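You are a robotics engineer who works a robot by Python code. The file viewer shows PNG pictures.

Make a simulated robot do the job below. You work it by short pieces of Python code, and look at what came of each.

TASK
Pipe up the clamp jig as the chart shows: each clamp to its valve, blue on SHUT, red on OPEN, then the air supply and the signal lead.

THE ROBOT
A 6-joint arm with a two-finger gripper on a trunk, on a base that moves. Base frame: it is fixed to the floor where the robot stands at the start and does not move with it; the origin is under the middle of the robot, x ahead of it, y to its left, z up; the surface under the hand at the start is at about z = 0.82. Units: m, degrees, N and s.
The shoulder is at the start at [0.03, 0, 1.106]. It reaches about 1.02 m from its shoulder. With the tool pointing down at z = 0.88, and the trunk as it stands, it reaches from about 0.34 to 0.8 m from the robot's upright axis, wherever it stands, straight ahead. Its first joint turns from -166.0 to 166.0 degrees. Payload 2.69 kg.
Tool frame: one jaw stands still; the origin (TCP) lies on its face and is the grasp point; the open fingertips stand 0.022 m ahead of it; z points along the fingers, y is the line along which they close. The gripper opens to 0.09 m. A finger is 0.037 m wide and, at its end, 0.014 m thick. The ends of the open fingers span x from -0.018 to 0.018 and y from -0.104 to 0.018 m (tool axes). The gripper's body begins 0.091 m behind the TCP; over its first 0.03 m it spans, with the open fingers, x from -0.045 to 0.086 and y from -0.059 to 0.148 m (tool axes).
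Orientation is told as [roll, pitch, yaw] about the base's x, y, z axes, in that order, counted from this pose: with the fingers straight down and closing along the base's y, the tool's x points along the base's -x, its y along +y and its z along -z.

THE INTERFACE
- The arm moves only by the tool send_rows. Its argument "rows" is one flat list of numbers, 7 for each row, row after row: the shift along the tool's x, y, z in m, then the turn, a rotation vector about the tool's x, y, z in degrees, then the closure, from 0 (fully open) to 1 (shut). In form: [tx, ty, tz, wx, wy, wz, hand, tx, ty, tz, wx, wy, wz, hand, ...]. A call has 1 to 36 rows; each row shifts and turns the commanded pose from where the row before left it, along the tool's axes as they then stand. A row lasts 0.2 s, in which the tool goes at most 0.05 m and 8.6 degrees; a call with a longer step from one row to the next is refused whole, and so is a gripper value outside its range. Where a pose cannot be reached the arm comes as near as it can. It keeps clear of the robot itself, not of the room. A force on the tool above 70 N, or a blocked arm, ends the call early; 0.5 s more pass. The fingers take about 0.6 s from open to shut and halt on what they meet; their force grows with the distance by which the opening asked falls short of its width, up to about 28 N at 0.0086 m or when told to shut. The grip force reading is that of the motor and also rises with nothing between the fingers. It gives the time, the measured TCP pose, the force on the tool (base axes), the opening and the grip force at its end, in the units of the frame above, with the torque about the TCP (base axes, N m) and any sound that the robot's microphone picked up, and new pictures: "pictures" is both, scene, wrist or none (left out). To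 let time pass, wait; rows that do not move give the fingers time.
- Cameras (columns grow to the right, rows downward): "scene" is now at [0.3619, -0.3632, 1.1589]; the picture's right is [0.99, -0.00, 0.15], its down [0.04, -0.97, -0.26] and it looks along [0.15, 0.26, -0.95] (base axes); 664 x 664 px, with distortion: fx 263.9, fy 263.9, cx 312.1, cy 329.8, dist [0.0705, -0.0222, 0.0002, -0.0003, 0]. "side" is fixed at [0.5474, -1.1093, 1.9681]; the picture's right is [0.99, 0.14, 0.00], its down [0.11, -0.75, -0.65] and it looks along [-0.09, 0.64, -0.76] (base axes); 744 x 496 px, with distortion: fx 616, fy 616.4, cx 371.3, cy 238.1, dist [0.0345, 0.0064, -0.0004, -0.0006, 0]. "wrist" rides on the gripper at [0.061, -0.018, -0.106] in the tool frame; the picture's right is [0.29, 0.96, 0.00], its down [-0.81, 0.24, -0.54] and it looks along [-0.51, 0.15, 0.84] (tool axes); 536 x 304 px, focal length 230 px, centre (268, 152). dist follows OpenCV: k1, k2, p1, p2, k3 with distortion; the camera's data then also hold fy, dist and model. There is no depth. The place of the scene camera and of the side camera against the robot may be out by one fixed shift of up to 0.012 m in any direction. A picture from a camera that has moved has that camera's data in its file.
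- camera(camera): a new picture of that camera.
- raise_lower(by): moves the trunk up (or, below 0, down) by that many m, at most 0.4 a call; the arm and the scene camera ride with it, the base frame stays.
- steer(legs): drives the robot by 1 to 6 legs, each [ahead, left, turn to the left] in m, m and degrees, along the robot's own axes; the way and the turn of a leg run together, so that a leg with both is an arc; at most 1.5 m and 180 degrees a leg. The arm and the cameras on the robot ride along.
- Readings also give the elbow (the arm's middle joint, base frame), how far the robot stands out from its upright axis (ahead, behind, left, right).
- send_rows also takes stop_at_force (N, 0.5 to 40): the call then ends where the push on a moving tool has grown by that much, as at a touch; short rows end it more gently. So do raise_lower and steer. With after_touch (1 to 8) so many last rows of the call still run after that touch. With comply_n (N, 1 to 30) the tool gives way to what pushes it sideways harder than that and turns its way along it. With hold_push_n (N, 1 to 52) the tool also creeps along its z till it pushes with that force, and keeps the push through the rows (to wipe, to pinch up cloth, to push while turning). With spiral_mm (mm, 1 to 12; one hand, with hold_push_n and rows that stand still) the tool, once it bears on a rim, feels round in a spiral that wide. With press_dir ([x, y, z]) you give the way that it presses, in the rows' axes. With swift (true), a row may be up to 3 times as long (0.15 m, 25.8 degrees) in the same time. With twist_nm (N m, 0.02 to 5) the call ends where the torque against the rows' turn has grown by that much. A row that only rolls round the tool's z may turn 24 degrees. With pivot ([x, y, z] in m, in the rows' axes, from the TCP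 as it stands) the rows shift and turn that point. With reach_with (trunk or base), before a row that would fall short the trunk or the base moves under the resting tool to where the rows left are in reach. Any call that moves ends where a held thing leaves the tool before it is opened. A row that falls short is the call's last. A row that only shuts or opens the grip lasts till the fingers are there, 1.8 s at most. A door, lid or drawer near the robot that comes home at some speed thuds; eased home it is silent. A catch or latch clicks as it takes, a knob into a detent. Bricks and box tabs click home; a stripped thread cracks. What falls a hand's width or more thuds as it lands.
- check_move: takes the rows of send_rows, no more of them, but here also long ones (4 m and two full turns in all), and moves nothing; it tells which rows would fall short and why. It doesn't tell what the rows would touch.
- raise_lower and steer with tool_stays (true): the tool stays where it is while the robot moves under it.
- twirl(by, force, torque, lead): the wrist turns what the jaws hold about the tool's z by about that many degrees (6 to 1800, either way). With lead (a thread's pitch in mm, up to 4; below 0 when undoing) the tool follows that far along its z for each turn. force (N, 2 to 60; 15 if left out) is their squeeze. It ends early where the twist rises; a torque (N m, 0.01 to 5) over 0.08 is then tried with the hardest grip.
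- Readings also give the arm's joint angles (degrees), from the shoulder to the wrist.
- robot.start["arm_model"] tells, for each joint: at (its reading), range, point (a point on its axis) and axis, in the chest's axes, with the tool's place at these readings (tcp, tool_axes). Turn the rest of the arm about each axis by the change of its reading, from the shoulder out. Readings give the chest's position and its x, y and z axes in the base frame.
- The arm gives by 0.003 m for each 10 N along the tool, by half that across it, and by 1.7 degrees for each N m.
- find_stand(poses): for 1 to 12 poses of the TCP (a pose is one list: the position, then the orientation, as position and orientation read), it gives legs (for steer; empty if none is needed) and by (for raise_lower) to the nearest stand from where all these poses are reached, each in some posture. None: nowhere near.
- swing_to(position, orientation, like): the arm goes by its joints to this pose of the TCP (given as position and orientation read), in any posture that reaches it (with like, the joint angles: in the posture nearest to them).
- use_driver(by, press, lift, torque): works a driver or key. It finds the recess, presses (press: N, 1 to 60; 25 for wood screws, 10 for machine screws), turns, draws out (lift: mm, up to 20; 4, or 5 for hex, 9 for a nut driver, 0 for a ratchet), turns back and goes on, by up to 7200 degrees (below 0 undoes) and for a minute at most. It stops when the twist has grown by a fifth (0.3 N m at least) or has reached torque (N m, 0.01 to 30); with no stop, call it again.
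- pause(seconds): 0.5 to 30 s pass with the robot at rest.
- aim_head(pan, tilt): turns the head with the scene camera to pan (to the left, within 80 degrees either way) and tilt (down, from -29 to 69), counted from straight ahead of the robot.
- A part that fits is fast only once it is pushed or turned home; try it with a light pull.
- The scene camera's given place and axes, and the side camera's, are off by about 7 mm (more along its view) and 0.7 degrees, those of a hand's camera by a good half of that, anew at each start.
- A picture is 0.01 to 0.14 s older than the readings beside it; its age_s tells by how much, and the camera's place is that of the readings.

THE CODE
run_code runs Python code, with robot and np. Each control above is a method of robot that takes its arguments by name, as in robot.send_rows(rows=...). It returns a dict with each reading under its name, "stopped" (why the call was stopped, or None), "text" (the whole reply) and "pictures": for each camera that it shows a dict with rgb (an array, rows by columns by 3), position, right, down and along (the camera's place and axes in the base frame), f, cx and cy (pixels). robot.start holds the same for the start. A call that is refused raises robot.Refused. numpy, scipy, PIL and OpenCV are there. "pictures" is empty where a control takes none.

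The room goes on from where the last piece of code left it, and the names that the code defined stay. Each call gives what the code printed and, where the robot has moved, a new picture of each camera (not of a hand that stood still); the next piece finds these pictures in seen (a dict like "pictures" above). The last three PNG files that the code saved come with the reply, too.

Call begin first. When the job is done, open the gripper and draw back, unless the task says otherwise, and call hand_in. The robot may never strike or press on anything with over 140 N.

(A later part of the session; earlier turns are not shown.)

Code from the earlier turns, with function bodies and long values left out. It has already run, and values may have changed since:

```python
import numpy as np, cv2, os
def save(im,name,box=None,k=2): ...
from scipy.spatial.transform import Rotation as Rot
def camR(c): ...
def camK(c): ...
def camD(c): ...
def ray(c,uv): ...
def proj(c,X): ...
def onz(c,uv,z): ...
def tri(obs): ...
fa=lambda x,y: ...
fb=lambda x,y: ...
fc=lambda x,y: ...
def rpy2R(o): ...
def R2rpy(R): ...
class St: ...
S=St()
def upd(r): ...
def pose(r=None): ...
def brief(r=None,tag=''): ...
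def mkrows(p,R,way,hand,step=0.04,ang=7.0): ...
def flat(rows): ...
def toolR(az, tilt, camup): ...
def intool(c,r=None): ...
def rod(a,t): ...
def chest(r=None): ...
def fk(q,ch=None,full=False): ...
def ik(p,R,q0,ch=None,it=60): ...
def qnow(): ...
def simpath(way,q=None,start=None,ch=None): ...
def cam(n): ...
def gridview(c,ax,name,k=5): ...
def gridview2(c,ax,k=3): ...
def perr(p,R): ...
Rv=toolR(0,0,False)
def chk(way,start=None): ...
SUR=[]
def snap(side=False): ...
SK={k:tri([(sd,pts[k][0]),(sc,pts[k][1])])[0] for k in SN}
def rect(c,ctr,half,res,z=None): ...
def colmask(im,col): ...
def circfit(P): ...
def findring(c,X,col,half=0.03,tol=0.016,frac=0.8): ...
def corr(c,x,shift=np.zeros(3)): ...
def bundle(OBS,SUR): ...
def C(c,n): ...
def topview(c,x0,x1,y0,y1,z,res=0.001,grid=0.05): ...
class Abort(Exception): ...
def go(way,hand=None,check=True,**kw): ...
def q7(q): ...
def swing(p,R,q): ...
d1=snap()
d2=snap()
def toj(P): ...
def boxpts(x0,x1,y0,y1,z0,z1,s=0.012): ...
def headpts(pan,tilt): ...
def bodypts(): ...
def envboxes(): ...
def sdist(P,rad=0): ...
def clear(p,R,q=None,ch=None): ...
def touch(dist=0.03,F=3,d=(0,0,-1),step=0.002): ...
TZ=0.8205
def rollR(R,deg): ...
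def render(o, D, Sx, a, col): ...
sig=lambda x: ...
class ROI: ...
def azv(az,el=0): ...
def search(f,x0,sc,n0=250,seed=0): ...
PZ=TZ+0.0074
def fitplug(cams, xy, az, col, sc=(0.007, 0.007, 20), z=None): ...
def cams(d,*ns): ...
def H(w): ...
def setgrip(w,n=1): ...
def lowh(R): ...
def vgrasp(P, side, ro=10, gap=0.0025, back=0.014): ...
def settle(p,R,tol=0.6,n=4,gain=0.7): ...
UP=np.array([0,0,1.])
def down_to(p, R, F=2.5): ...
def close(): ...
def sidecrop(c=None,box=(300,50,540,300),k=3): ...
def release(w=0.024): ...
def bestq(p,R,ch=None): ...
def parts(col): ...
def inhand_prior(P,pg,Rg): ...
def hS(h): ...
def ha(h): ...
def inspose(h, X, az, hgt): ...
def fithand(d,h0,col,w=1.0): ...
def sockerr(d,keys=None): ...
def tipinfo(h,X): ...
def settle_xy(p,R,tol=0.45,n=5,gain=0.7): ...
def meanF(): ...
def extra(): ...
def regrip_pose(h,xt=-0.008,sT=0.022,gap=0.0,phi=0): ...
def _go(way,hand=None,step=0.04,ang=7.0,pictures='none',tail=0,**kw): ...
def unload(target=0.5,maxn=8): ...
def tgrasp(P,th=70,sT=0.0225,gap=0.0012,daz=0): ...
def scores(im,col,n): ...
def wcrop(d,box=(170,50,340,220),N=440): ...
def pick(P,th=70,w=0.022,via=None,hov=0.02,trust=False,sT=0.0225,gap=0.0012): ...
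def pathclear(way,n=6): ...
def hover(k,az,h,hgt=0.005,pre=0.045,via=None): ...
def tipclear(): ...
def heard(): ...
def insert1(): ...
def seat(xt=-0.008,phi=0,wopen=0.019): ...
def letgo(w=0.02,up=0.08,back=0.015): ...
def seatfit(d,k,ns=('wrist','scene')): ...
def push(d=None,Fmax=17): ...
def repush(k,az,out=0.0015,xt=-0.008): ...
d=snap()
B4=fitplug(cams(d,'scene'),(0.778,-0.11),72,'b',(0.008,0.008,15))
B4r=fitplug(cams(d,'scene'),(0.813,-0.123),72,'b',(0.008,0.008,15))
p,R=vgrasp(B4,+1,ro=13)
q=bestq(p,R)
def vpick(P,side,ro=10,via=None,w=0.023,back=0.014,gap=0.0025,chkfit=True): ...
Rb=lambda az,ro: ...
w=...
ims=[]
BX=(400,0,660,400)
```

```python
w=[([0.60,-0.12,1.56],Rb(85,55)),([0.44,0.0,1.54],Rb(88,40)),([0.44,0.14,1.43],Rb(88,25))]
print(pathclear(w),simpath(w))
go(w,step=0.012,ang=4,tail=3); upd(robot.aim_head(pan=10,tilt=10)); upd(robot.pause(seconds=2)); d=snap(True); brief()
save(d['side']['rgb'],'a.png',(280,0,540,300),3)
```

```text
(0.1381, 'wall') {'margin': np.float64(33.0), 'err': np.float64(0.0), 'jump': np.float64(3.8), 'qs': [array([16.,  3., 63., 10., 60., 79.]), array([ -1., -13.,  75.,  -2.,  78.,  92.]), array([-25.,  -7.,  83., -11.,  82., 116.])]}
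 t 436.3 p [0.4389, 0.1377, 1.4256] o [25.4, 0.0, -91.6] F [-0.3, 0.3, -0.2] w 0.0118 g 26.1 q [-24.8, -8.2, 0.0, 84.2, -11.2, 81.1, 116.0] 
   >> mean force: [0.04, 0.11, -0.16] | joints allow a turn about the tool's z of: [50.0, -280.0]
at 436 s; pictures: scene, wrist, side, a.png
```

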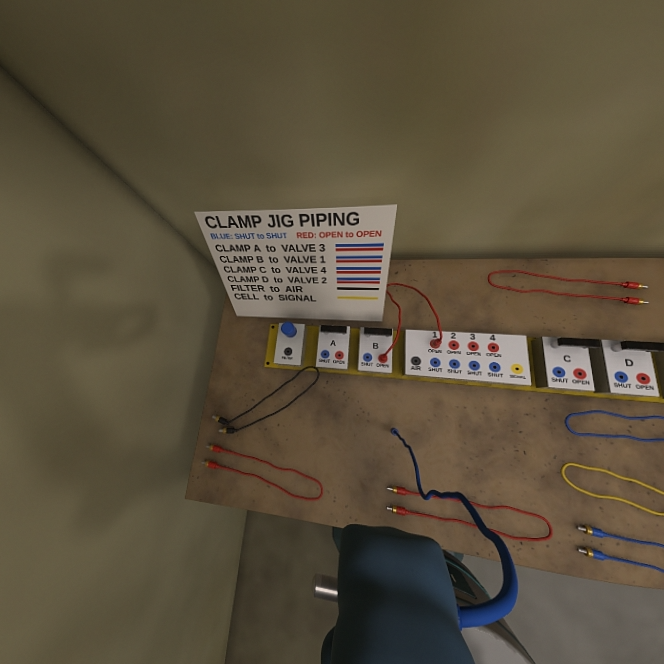

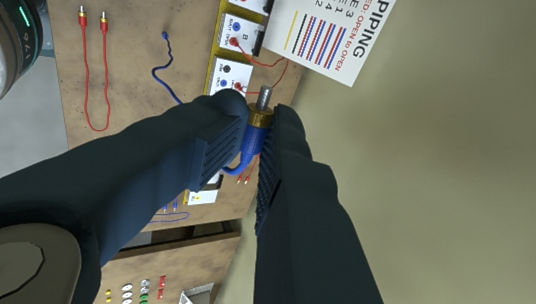

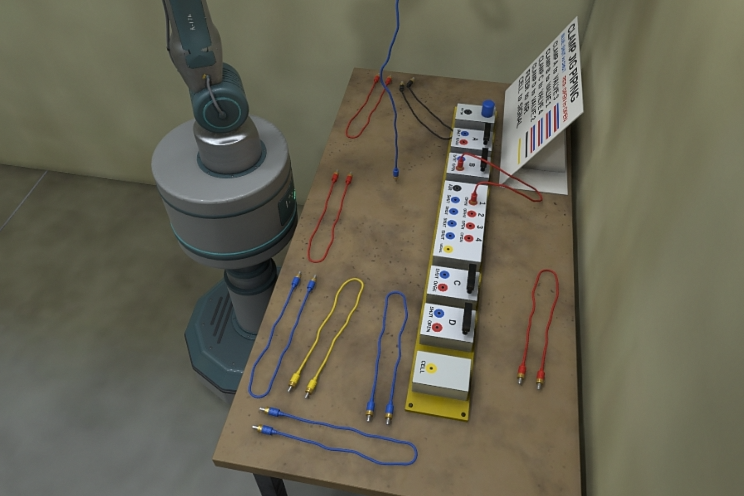

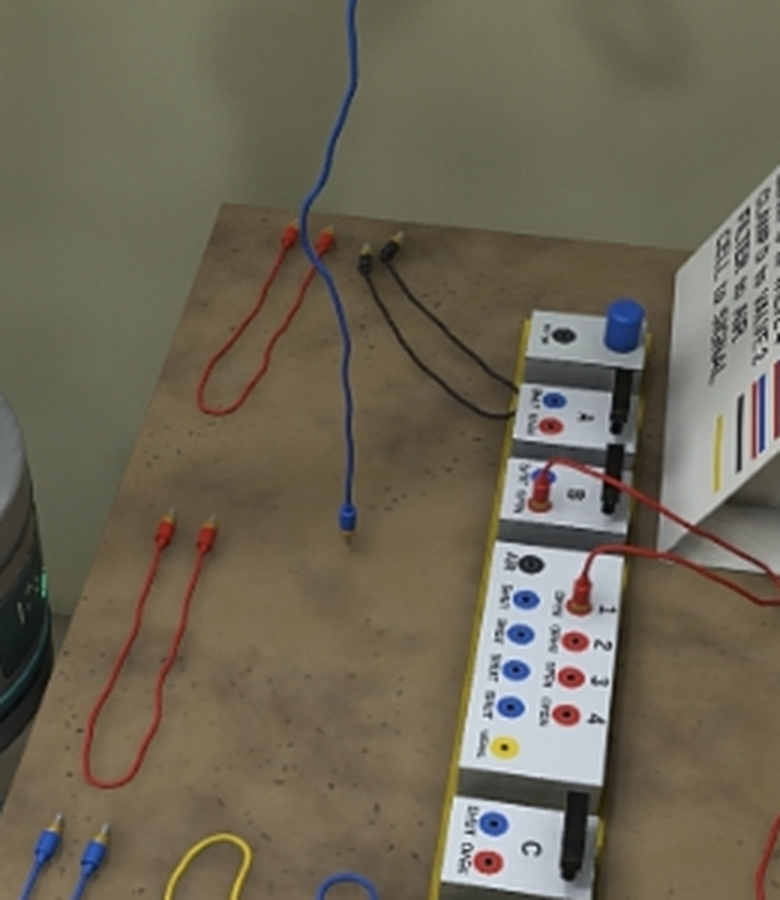

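```python
X,e=tri([(C(d['scene'],'scene'),(394,431)),(C(d['side'],'side'),(396,175))]); print(X,e)
ims=[];BX=(270,20,500,310)
z0=1.4256-(X[2]-0.845)
w=[([0.43,0.15,z0],Rb(88,25)),([0.43,0.03,z0-0.07],Rb(88,22)),([0.43,-0.08,z0-0.2],Rb(88,15))]
print(simpath(w))
for x in w:
    go([x],step=0.012,ang=4,tail=2); ims.append(sidecrop(box=BX,k=2.5))
brief(); save(np.hstack(ims),'a.png',None,1)
```

```text
[0.442  0.0655 0.848 ] [0.0008, 0.0008]
{'margin': np.float64(32.9), 'err': np.float64(0.0), 'jump': np.float64(3.2), 'qs': [array([-26.,  -8.,  85., -12.,  81., 118.]), array([ -5., -14., 100.,  -3.,  72.,  97.]), array([ 14.,  -9., 114.,   4.,  60.,  77.])]}
 t 444.2 p [0.4309, -0.0816, 1.2209] o [15.6, -0.3, -91.7] F [0.5, 0.2, -1.0] w 0.0118 g 26.0 q [13.1, -9.5, 0.0, 115.0, 3.2, 59.2, 77.3] 
   >> mean force: [0.27, -0.1, -0.34] | joints allow a turn about the tool's z of: [90.0, -250.0]
at 444 s; pictures: scene, wrist, side, a.png
```

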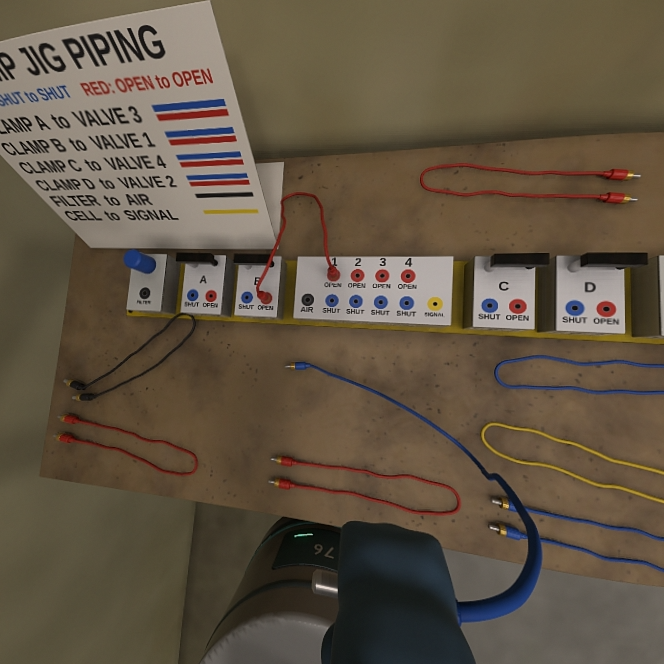

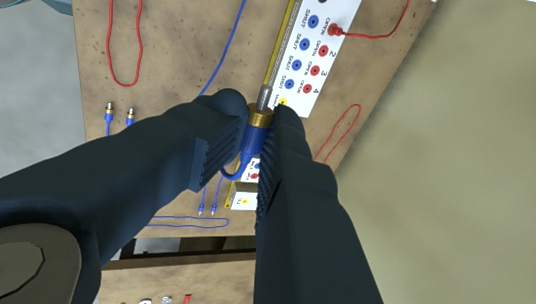

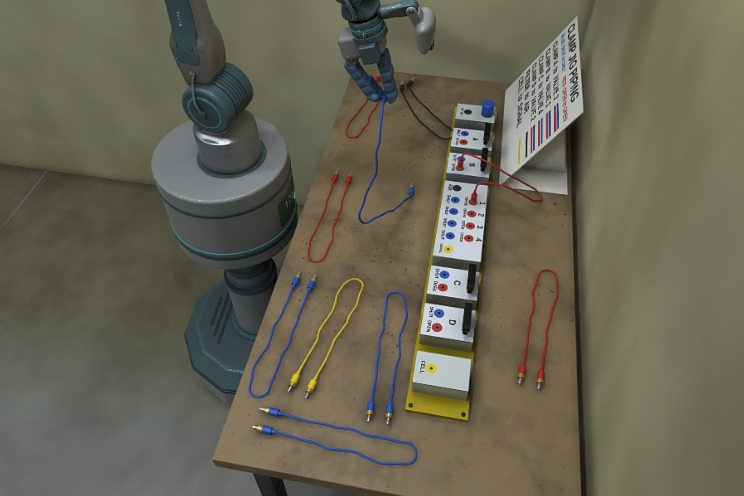

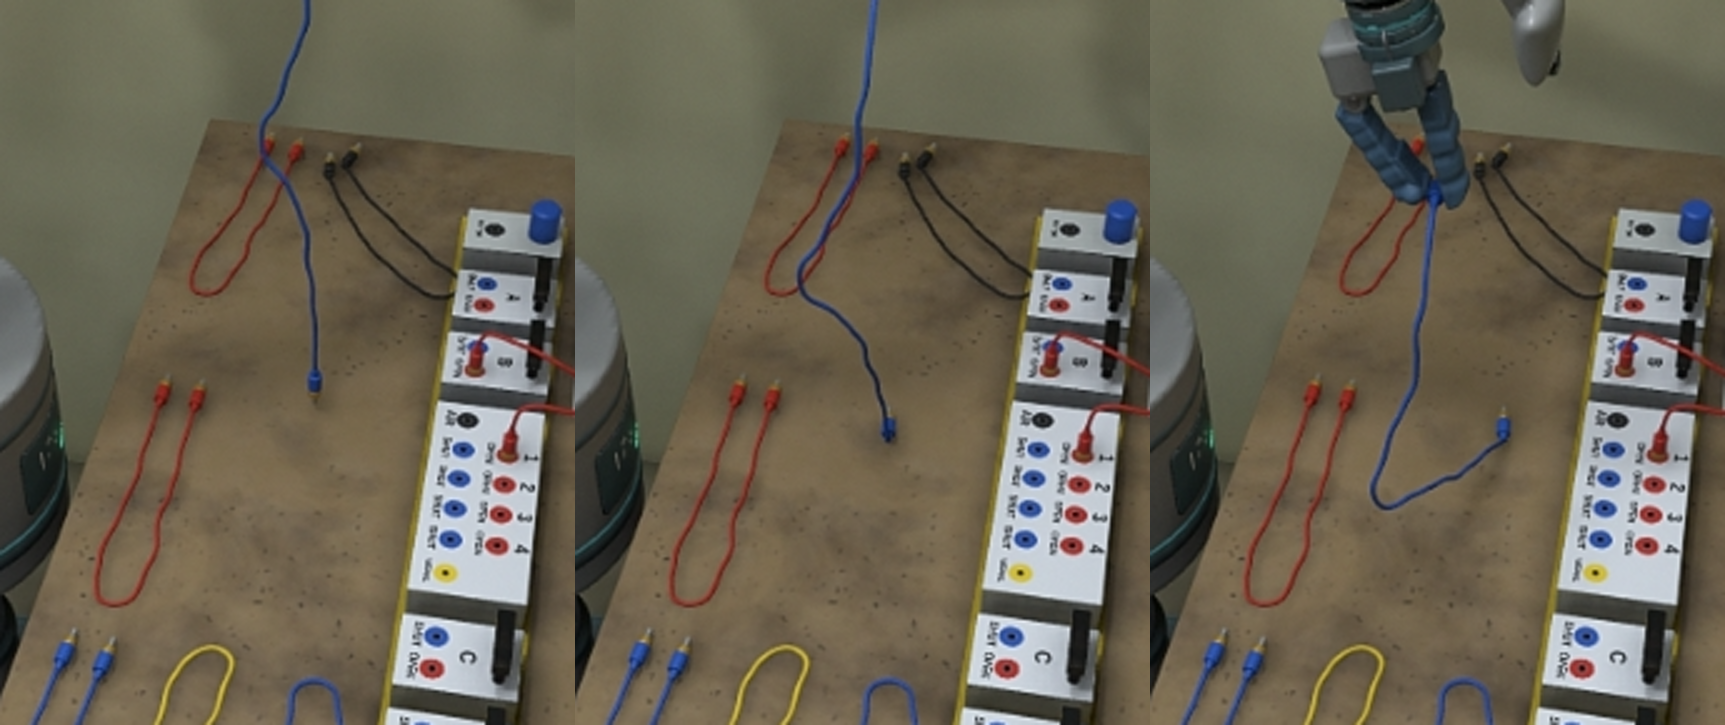

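```python
def place(xy,az,ro=13,w=0.022,side=+1):
    R=rollR(toolR(az,0,side>0),-ro); p=np.array([xy[0],xy[1],S.zg])
    go([(p+0.02*UP,R)],step=0.01); settle(p+0.02*UP,R,1.5,2); down_to(p,R,3); release(w)
    go([(S.cmd[0]+0.001*R[:,1],R),(S.cmd[0]+0.001*R[:,1]+0.06*UP,R)],step=0.01)
ims=[]
w=[([0.43,-0.07,1.08],Rb(88,13)),([0.42,0.02,0.96],Rb(88,13)),([0.415,0.08,0.88],Rb(88,13))]
for x in w:
    go([x],step=0.012,ang=4,tail=2); ims.append(sidecrop(box=BX,k=2.5))
brief(); save(np.hstack(ims),'a.png',None,1)
```

```text
t 453.8 p [0.4149, 0.0772, 0.8764] o [13.0, 0.3, -91.7] F [0.4, 0.6, -1.4] w 0.0118 g 25.6 q [-13.3, 24.2, 0.0, 140.7, -52.5, 4.0, 157.1] 
   >> mean force: [-0.01, 0.25, -0.25] | joints allow a turn about the tool's z of: [20.0, -340.0]
at 454 s; pictures: scene, wrist, side, a.png
```

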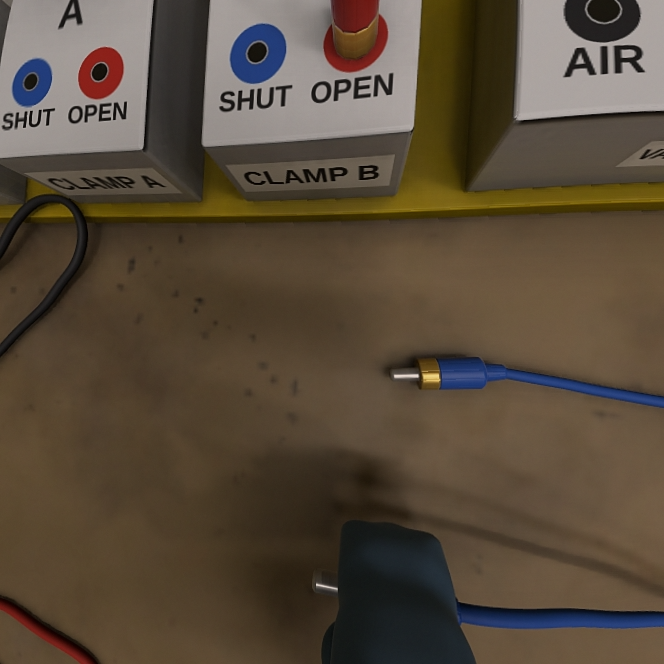

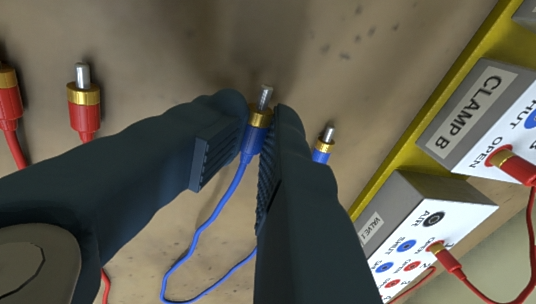

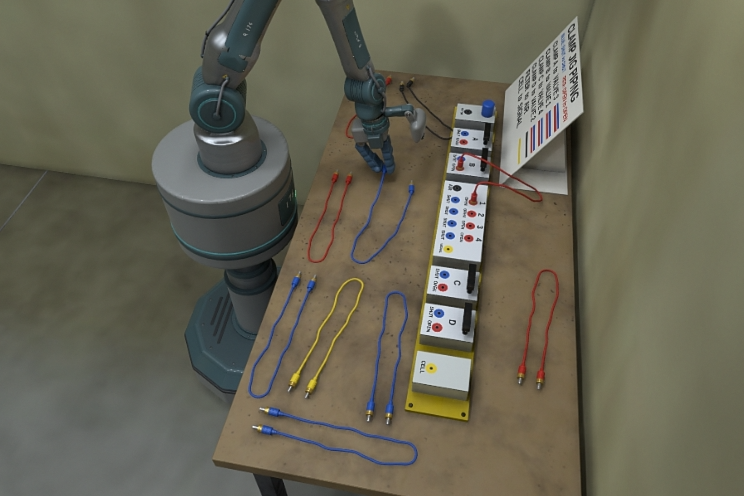

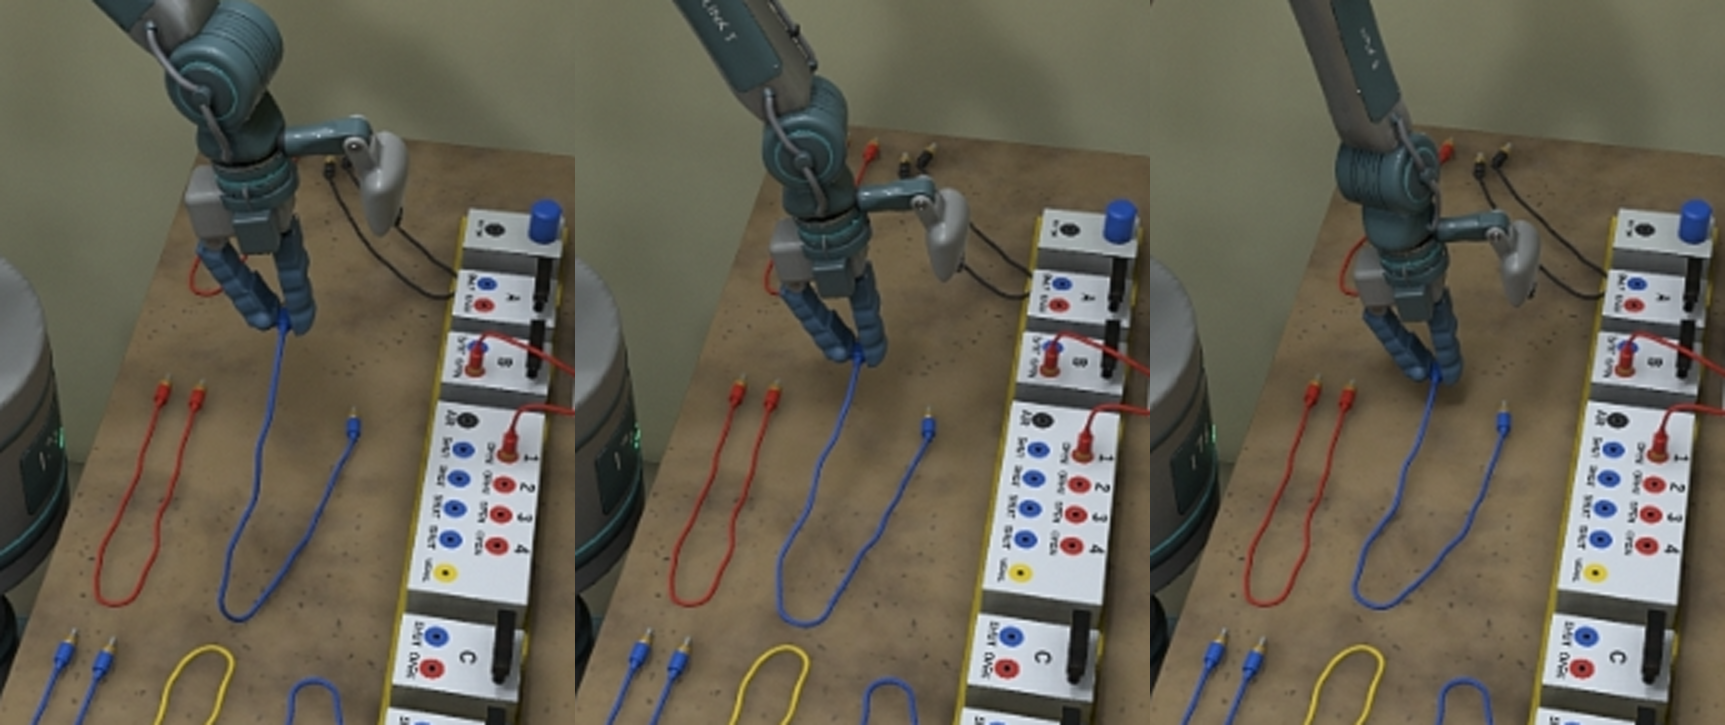

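```python
go([([0.425,0.08,0.88],Rb(88,3))],step=0.01,ang=3); brief()
S.zg=TZ+0.022; place((0.425,0.08),88,3)
upd(robot.aim_head(pan=10,tilt=15))
go([([0.45,0.05,0.98],Rb(88,0)),([0.48,-0.03,0.96],Rv)]); d=snap(True); brief()
Pr=fitplug(cams(d,'scene','wrist'),(0.49,0.03),88,'b',(0.012,0.015,15)); Pl=fitplug(cams(d,'scene'),(0.418,0.08),88,'b',(0.012,0.012,15))
print(Pr['S'],Pr['az'],Pr['q'],Pl['S'],Pl['az'])
save(np.hstack([Pr['img'],Pl['img']]),'a.png',None,1)
p,R=tgrasp(Pr,69)
for pt in[(10,35),(45,25),(70,20),(80,30)]: print(pt,sdist(headpts(*pt)@R.T+p))
```

```text
t 455.7 p [0.4255, 0.0772, 0.8773] o [3.4, -0.2, -91.9] F [1.1, 0.6, -0.7] w 0.0118 g 26.2 q [-11.6, 26.4, 0.0, 132.6, -3.4, 17.7, 106.6] 
   >> joints allow a turn about the tool's z of: [60.0, -280.0]
down: dz -1.1 xy err [ 0.9 -0.2] F [-0.4, -0.9, 1.2] True
 t 470.3 p [0.4787, -0.034, 0.9581] o [-0.2, 0.0, 0.4] F [0.2, 0.1, -0.1] w 0.0224 g 0.0 q [4.2, 21.5, 0.0, 120.4, -0.2, 37.8, -4.4] 
   >> mean force: [-0.21, -0.14, 0.12] | joints allow a turn about the tool's z of: [170.0, -160.0]
[0.4841 0.0649 0.8279] 93.17916733415875 [0.59, 0.42] [0.4102 0.0731 0.8279] 69.44799795712397
(10, 35) (-0.0209, 'jig')
(45, 25) (0.0048, 'jig')
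(70, 20) (0.0223, 'jig')
(80, 30) (0.0281, 'jig')
at 470 s; pictures: scene, wrist, side, a.png
```

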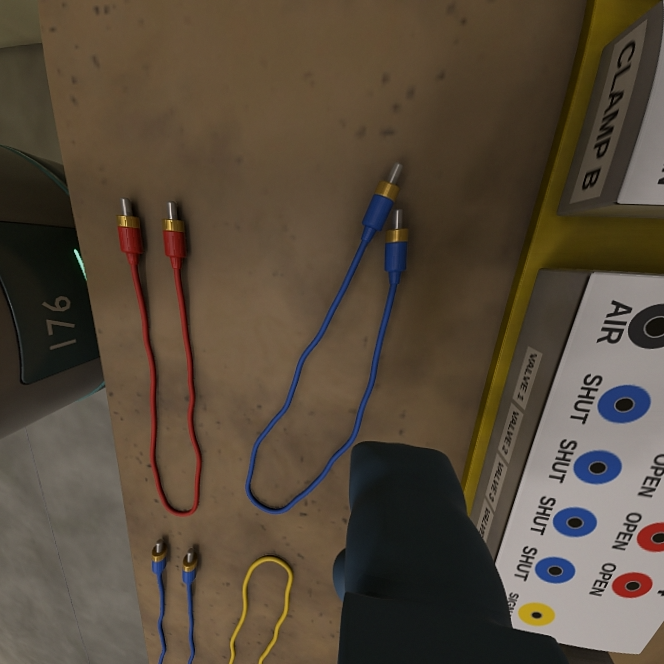

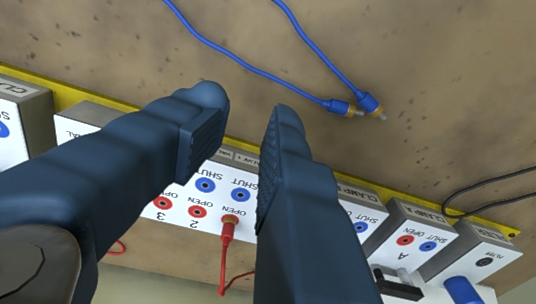

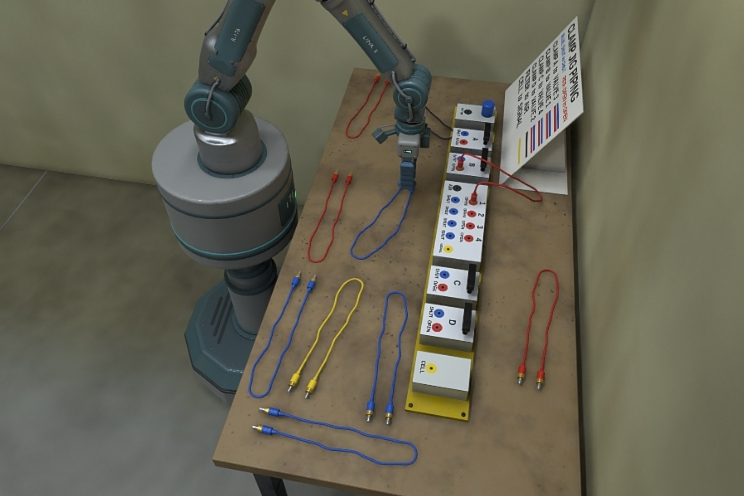

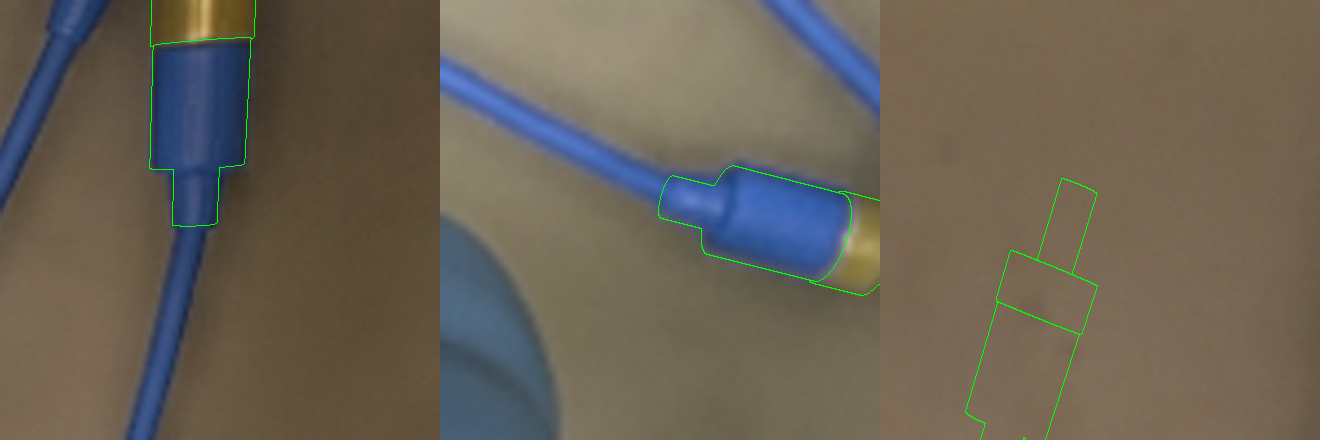

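```python
def gam(im,g=0.7): return (255*(im/255.)**g).astype('u1')
save(gam(topview(C(d['scene'],'scene'),0.38,0.56,-0.08,0.13,PZ,0.0002,0.01)),'a.png',None,1)
Pr=fitplug(cams(d,'scene','wrist'),(0.485,0.051),93,'b',(0.004,0.004,8)); Pl=fitplug(cams(d,'scene','wrist'),(0.474,0.083),68,'b',(0.005,0.005,10))
print(Pr['S'],Pr['az'],Pr['q'],Pl['S'],Pl['az'],Pl['q'])
```

```text
[0.4845 0.0643 0.8279] 91.95819646873205 [0.58, 0.39] [0.4772 0.0909 0.8279] 67.94730759418955 [0.64, 0.42]
at 470 s; pictures: a.png
```

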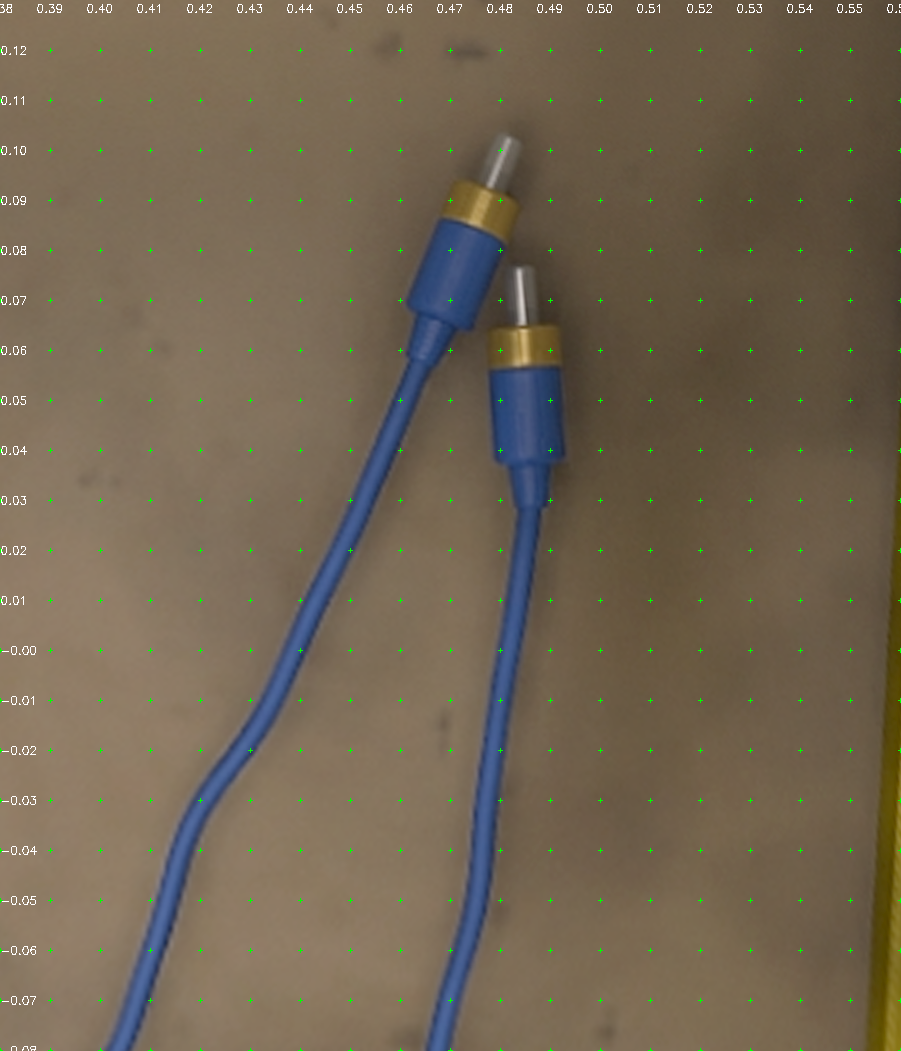

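```python
def pick(P,th=70,w=0.022,via=None,hov=0.02,trust=False,sT=0.0225,gap=0.0012,slide=0.0,cmin=0.003):
    p,R=tgrasp(P,th,sT,gap); way=(via or [])+[(p+0.08*UP,R)]; c=min(clear(p,R,bestq(p,R)),pathclear(way)); print('pick',p,'clear',c)
    if c[0]<cmin: raise Abort('clearance')
    if via is not False: go(way,hand=H(w))
    go([(p+hov*UP,R)],step=0.01,stop_at_force=6)
    if S.r['stopped']: brief(); raise Abort('touch on the way down')
    settle(p+hov*UP,R,n=2); d=snap()
    Px=fitplug(cams(d,'wrist'),P['mid'],P['az'],P['col'],(0.005,0.005,10)); dv=(Px['S']-P['S'])*1000
    print('refit',dv.round(1),round(Px['az']-P['az'],1),Px['q']); S.Px=Px
    Q=dict(P); Q['S']=(P['S']+Px['S'])/2; Q['az']=(P['az']+Px['az'])/2
    if np.linalg.norm(dv)>2.5 or abs(Px['az']-P['az'])>5:
        save(np.hstack([Px['img'],wcrop(d)]),'a.png',None,1.3)
        if not trust: raise Abort('plug moved or bad fit')
        Q=dict(P)
    Q['a']=azv(Q['az'])
    p,R=tgrasp(Q,th,sT,gap); p0=p-slide*Q['a']; _go([(S.cmd[0]+np.r_[(p0-pose()[0])[:2],0],R)]); settle_xy(p0,R,0.7,2)
    ok=down_to(p0,R,3)
    if ok and slide:
        _go([(S.cmd[0]+0.0008*UP+slide*Q['a'],S.cmd[1])],step=0.002,stop_at_force=6); settle_xy(p,R,0.7,2)
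        _go([(S.cmd[0]-0.004*UP,S.cmd[1])],step=0.001,stop_at_force=2.5); print('  slid',perr(p,R)[0].round(1))
    if ok and pose()[0][2]-p[2]>0.0012:
        _go([(S.cmd[0]-0.004*UP,S.cmd[1])],step=0.001,stop_at_force=3.5); print('  again dz',round((pose()[0][2]-p[2])*1000,1))
    e=snap(); S.Q=Q
    if not ok or pose()[0][2]-p[2]>0.0018:
        save(np.hstack([Px['img'],wcrop(e)]),'a.png',None,1.3); raise Abort('not down')
    return grab(Q,e)
def grab(Q,e=None):
    close(); pg,Rg=pose(); h=inhand_prior(Q,pg,Rg); h[1]=-0.0079
    go([(S.cmd[0]+0.02*UP,S.cmd[1])],step=0.01); f=snap()
    h2,q,im=fithand(f,h,Q['col']); print('width',S.r['width'],S.r['gripper_force'],'prior',h,'fit',h2,q)
    save(np.hstack([S.Px['img'],wcrop(e or f),im]),'a.png',None,1)
    S.h1=h; S.h2=h2; S.col=Q['col']; h=(h+h2)/2; h[4]=0
    return h
upd(robot.aim_head(pan=70,tilt=20))
Hh=pick(Pr,68,w=0.019,slide=0.012,via=[([0.46,0.04,0.99],toolR(92,25,True))])
```

```text
pick [0.4944 0.0418 0.8419] clear (0.0117, 'table')
refit [-1.3  0.9  0. ] 1.3 [0.43]
down: dz 0.4 xy err [ 1.1 -0.4] F [0.8, 0.4, 2.0] True
  slid [-1.7 -0.6 -0.1]
width 0.0131 27.8 prior [-0.0049 -0.0079  0.0256 68.0001  0.    ] fit [-0.0051 -0.0069  0.0256 68.2348 -2.7587] 0.64
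at 494 s; pictures: scene, wrist, side, a.png
```

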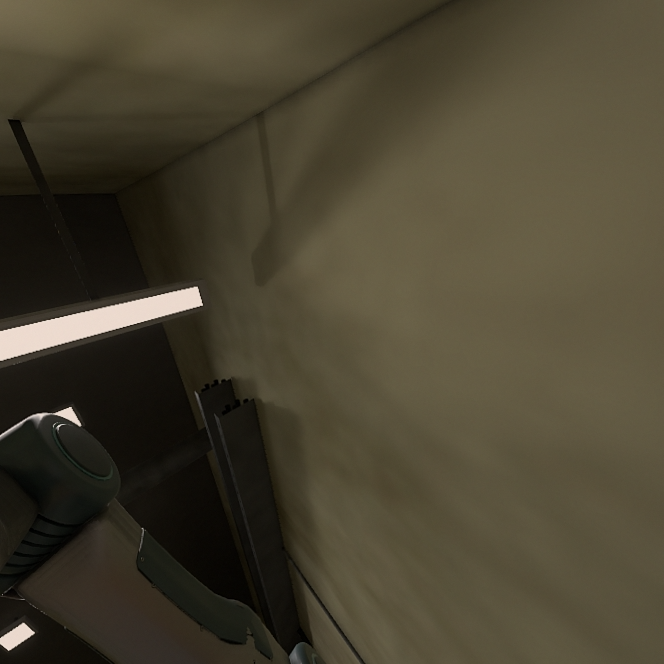

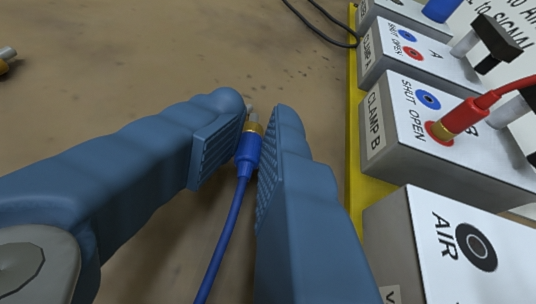

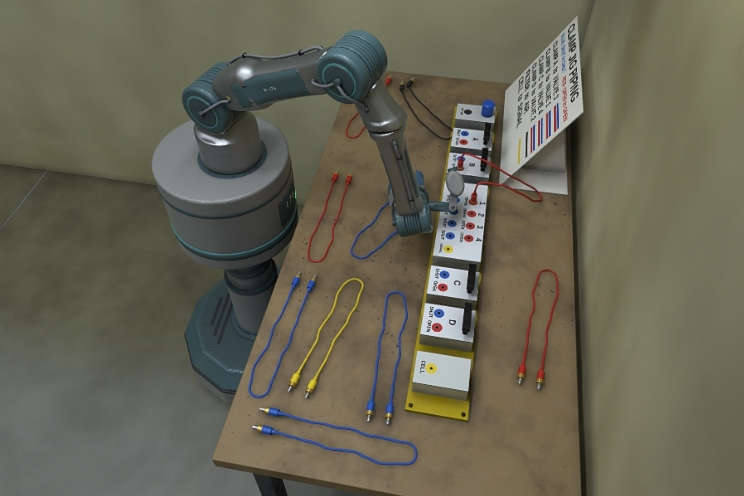

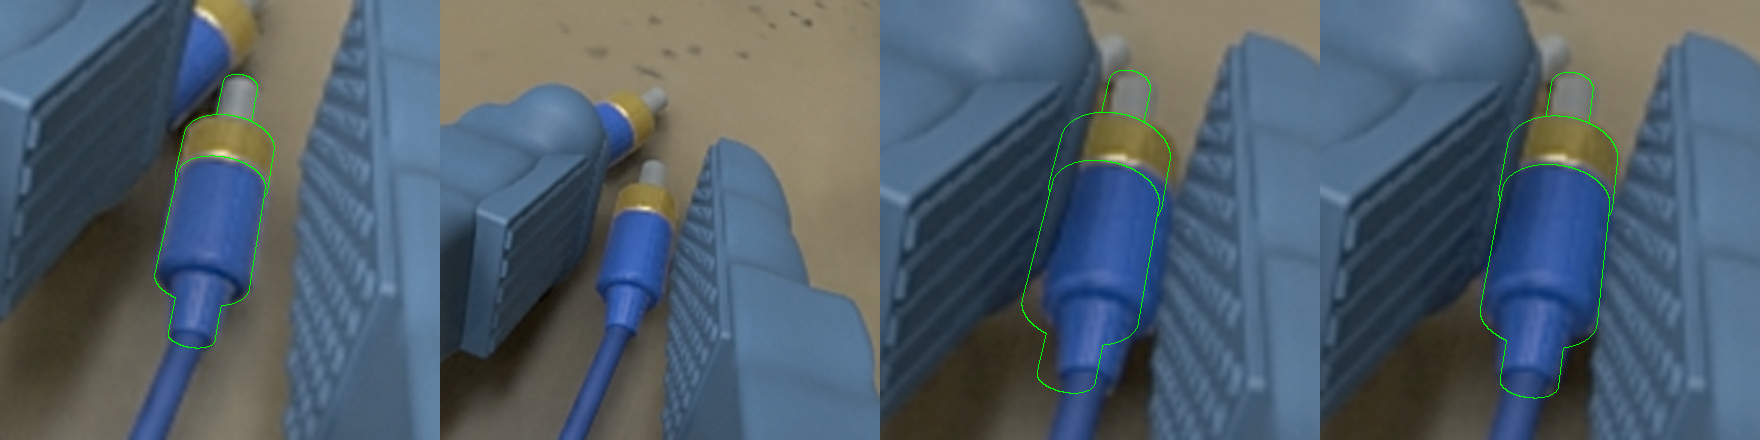

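```python
def hmix():
    h=(S.h1+S.h2)/2; h[1]=S.h2[1]; h[4]=S.h2[4]; return h
Hh=hmix()
R=S.cmd[1]
go([(S.cmd[0]+0.08*UP,R),([0.50,0.02,0.96],toolR(92,25,True))],step=0.015,ang=5)
upd(robot.aim_head(pan=10,tilt=15)); f=snap(); h2,q,im=fithand(f,Hh,'b'); print(h2,q)
Hh=(Hh+h2)/2
hover('s1',-100,Hh)
save(im,'b.png',None,1)
```

```text
[-0.0058 -0.0073  0.0259 68.1447 -0.7446] 0.61
clear (0.0412, 'jig') (0.0359, 'barB')
{'wrist': [('s1', array([-0.4, -0.4]))], 'scene': [('Bs', array([-0.3, -0. ])), ('AIR', array([-0.4, -0.4])), ('s1', array([-0.6, -0.4])), ('s2', array([-0.6, -0.5])), ('s3', array([-0.6, -0.6])), ('o2', array([-0.7, -0.4])), ('o3', array([-0.7, -0.5]))]}
tip [ 3.2 -0.2  3.7] [ 0.16 -0.09 -0.22] [-7.3, 42.4, 0.0, 94.4, -28.4, 51.5, 126.9]
at 510 s; pictures: scene, wrist, side, a.png, b.png
```

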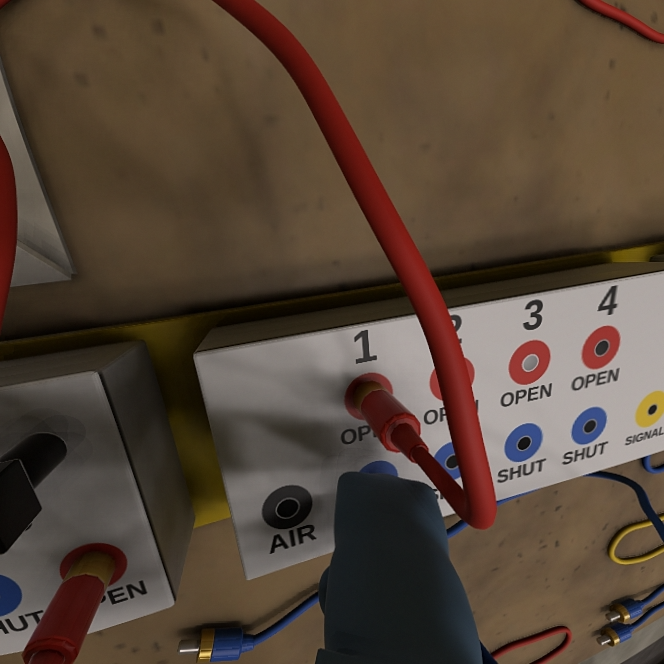

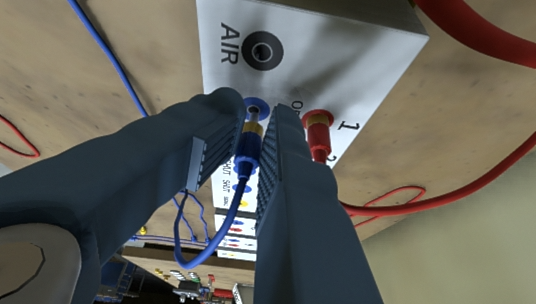

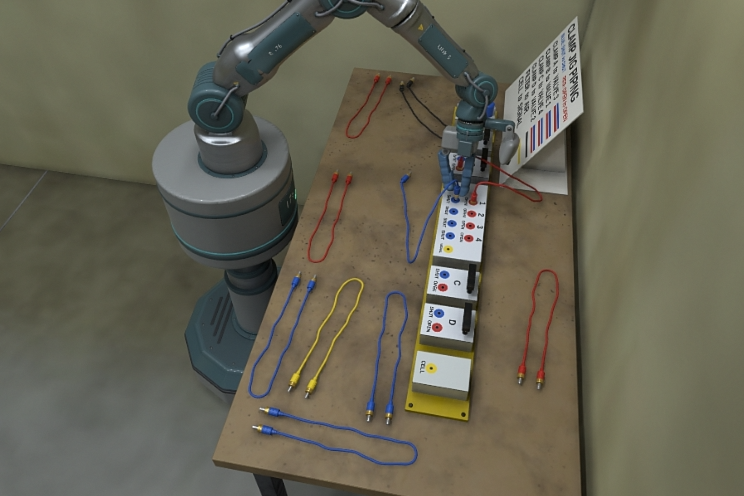

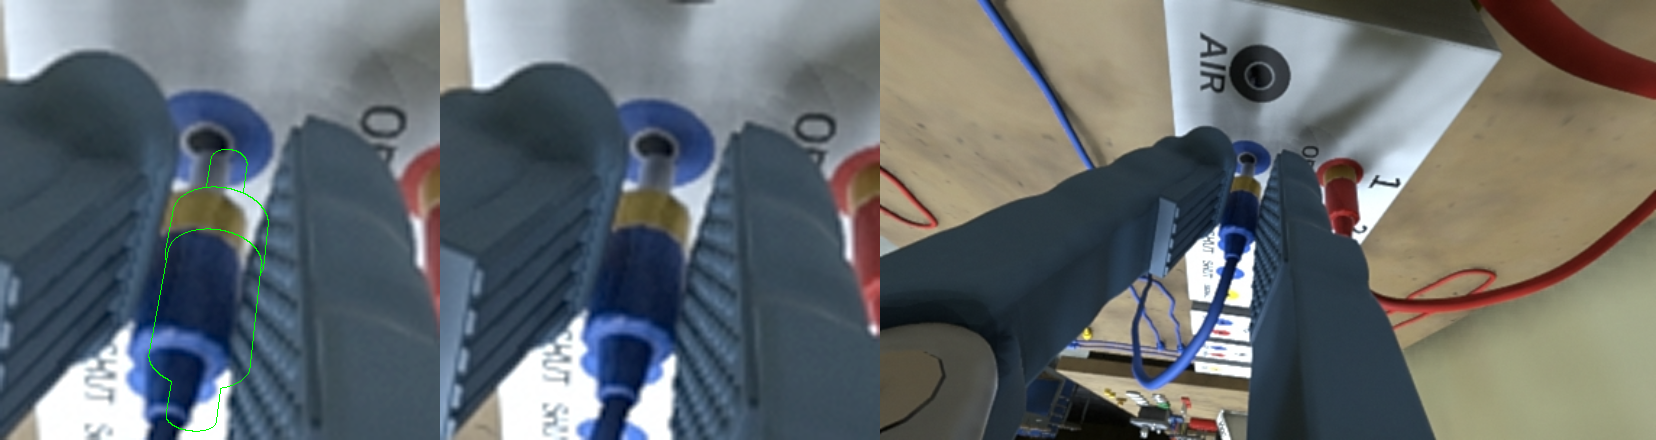

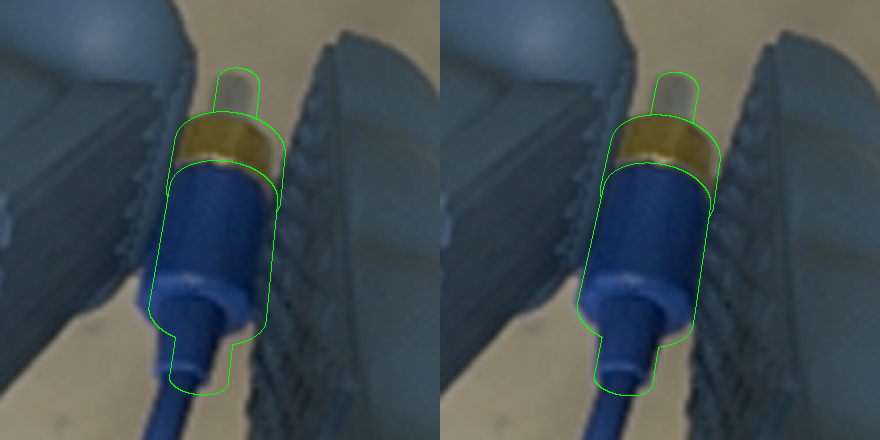

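```python
A=[]
for x in SUR+[d1,d2,f,d]:
    a,Ra=intool(x['wrist'],x['r']); b,Rb_=intool(x['scene'],x['r'])
    A.append(np.r_[a*1000,np.degrees(Rot.from_matrix(Ra@intool(SUR[0]['wrist'],SUR[0]['r'])[1].T).as_rotvec()),b*1000])
print(np.array(A).round(2))
for i in range(4):
    x=snap(); a,Ra=intool(x['wrist'],x['r']); print(tipinfo(Hh,SK['s1']),x['r']['orientation'],(a*1000).round(2),x['wrist']['position'],x['scene']['position'],x['r']['joint angles'],x['r']['chest position'])
print(S.cmd[0],pose()[0],fk(qnow())[0])
```

```text
[[  58.94  -18.64 -106.27    0.      0.      0.     18.3    85.93  -52.35]
 [  63.25  -18.47 -107.25    0.01    0.24   -0.15   19.78   86.11  -51.51]
 [  61.57  -16.91 -106.27   -0.09    0.1    -0.16   18.61   85.95  -52.38]
 [  61.05  -19.41 -105.06   -0.09    0.03   -0.21   20.4    85.58  -51.51]
 [  61.35  -20.   -105.11   -0.11    0.04   -0.08   20.19   84.48  -50.8 ]
 [  62.64  -18.32 -106.      0.05    0.2    -0.13   20.3    85.53  -52.4 ]
 [  61.    -19.61 -106.59   -0.1     0.04   -0.12   20.01   85.32  -51.92]
 [  60.95  -18.66 -106.29   -0.14   -0.03   -0.23   19.82   85.3   -52.06]
 [  60.66  -17.42 -107.32   -0.07    0.06   -0.08   18.92   86.16  -52.01]
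 [  61.27  -18.65 -105.83   -0.03    0.14   -0.2    19.61   85.39  -51.66]
 [  60.72  -19.43 -104.55   -0.06   -0.07   -0.1    19.55   85.2   -50.72]
 [  61.11  -19.18 -106.48   -0.11   -0.02   -0.1    19.7    84.96  -52.6 ]
 [  62.02  -18.78 -107.12   -0.1     0.05   -0.13   20.52   85.84  -52.17]
 [  61.55  -18.78 -107.55    0.01    0.07   -0.27   20.76   85.79  -52.87]
 [  63.15  -17.62 -106.6    -0.01    0.17   -0.26   20.56   86.26  -52.37]
 [  61.2   -19.29 -107.33   -0.07    0.04   -0.14   19.6    85.12  -52.77]
 [  62.65  -18.41 -106.04   -0.12    0.13   -0.17   20.46   85.53  -51.89]
 [  60.35  -19.   -106.23    0.08    0.18   -0.18   18.99   85.46  -52.62]
 [  60.39  -19.   -105.48   -0.02    0.05   -0.06   19.22   84.6   -51.61]
 [  60.82  -17.95 -107.54    0.06    0.11   -0.17   18.6    85.65  -52.9 ]]
[ 3.2 -0.2  3.7] [2.1, -22.2, -100.5] [  60.62  -21.04 -106.8 ] [0.6043 0.0846 0.985 ] [0.6985 0.0085 0.9538] [-7.3, 42.4, 0.0, 94.4, -28.3, 51.5, 126.9] [0.0045, -0.0007, 1.1065]
[ 3.2 -0.2  3.7] [2.1, -22.2, -100.5] [  60.62  -21.04 -106.8 ] [0.6043 0.0846 0.985 ] [0.6985 0.0085 0.9538] [-7.3, 42.4, 0.0, 94.4, -28.3, 51.5, 126.9] [0.0045, -0.0007, 1.1065]
[ 3.2 -0.2  3.7] [2.1, -22.2, -100.5] [  60.62  -21.04 -106.8 ] [0.6043 0.0846 0.985 ] [0.6985 0.0085 0.9538] [-7.3, 42.4, 0.0, 94.4, -28.3, 51.5, 126.9] [0.0045, -0.0007, 1.1065]
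[ 3.2 -0.2  3.7] [2.1, -22.2, -100.5] [  60.62  -21.04 -106.8 ] [0.6043 0.0846 0.985 ] [0.6985 0.0085 0.9538] [-7.3, 42.4, 0.0, 94.4, -28.3, 51.5, 126.9] [0.0045, -0.0007, 1.1065]
[ 0.6098 -0.013   0.9105] [ 0.6113 -0.0145  0.9098] [ 0.6083 -0.0137  0.913 ]
at 512 s; pictures: scene, wrist, side
```

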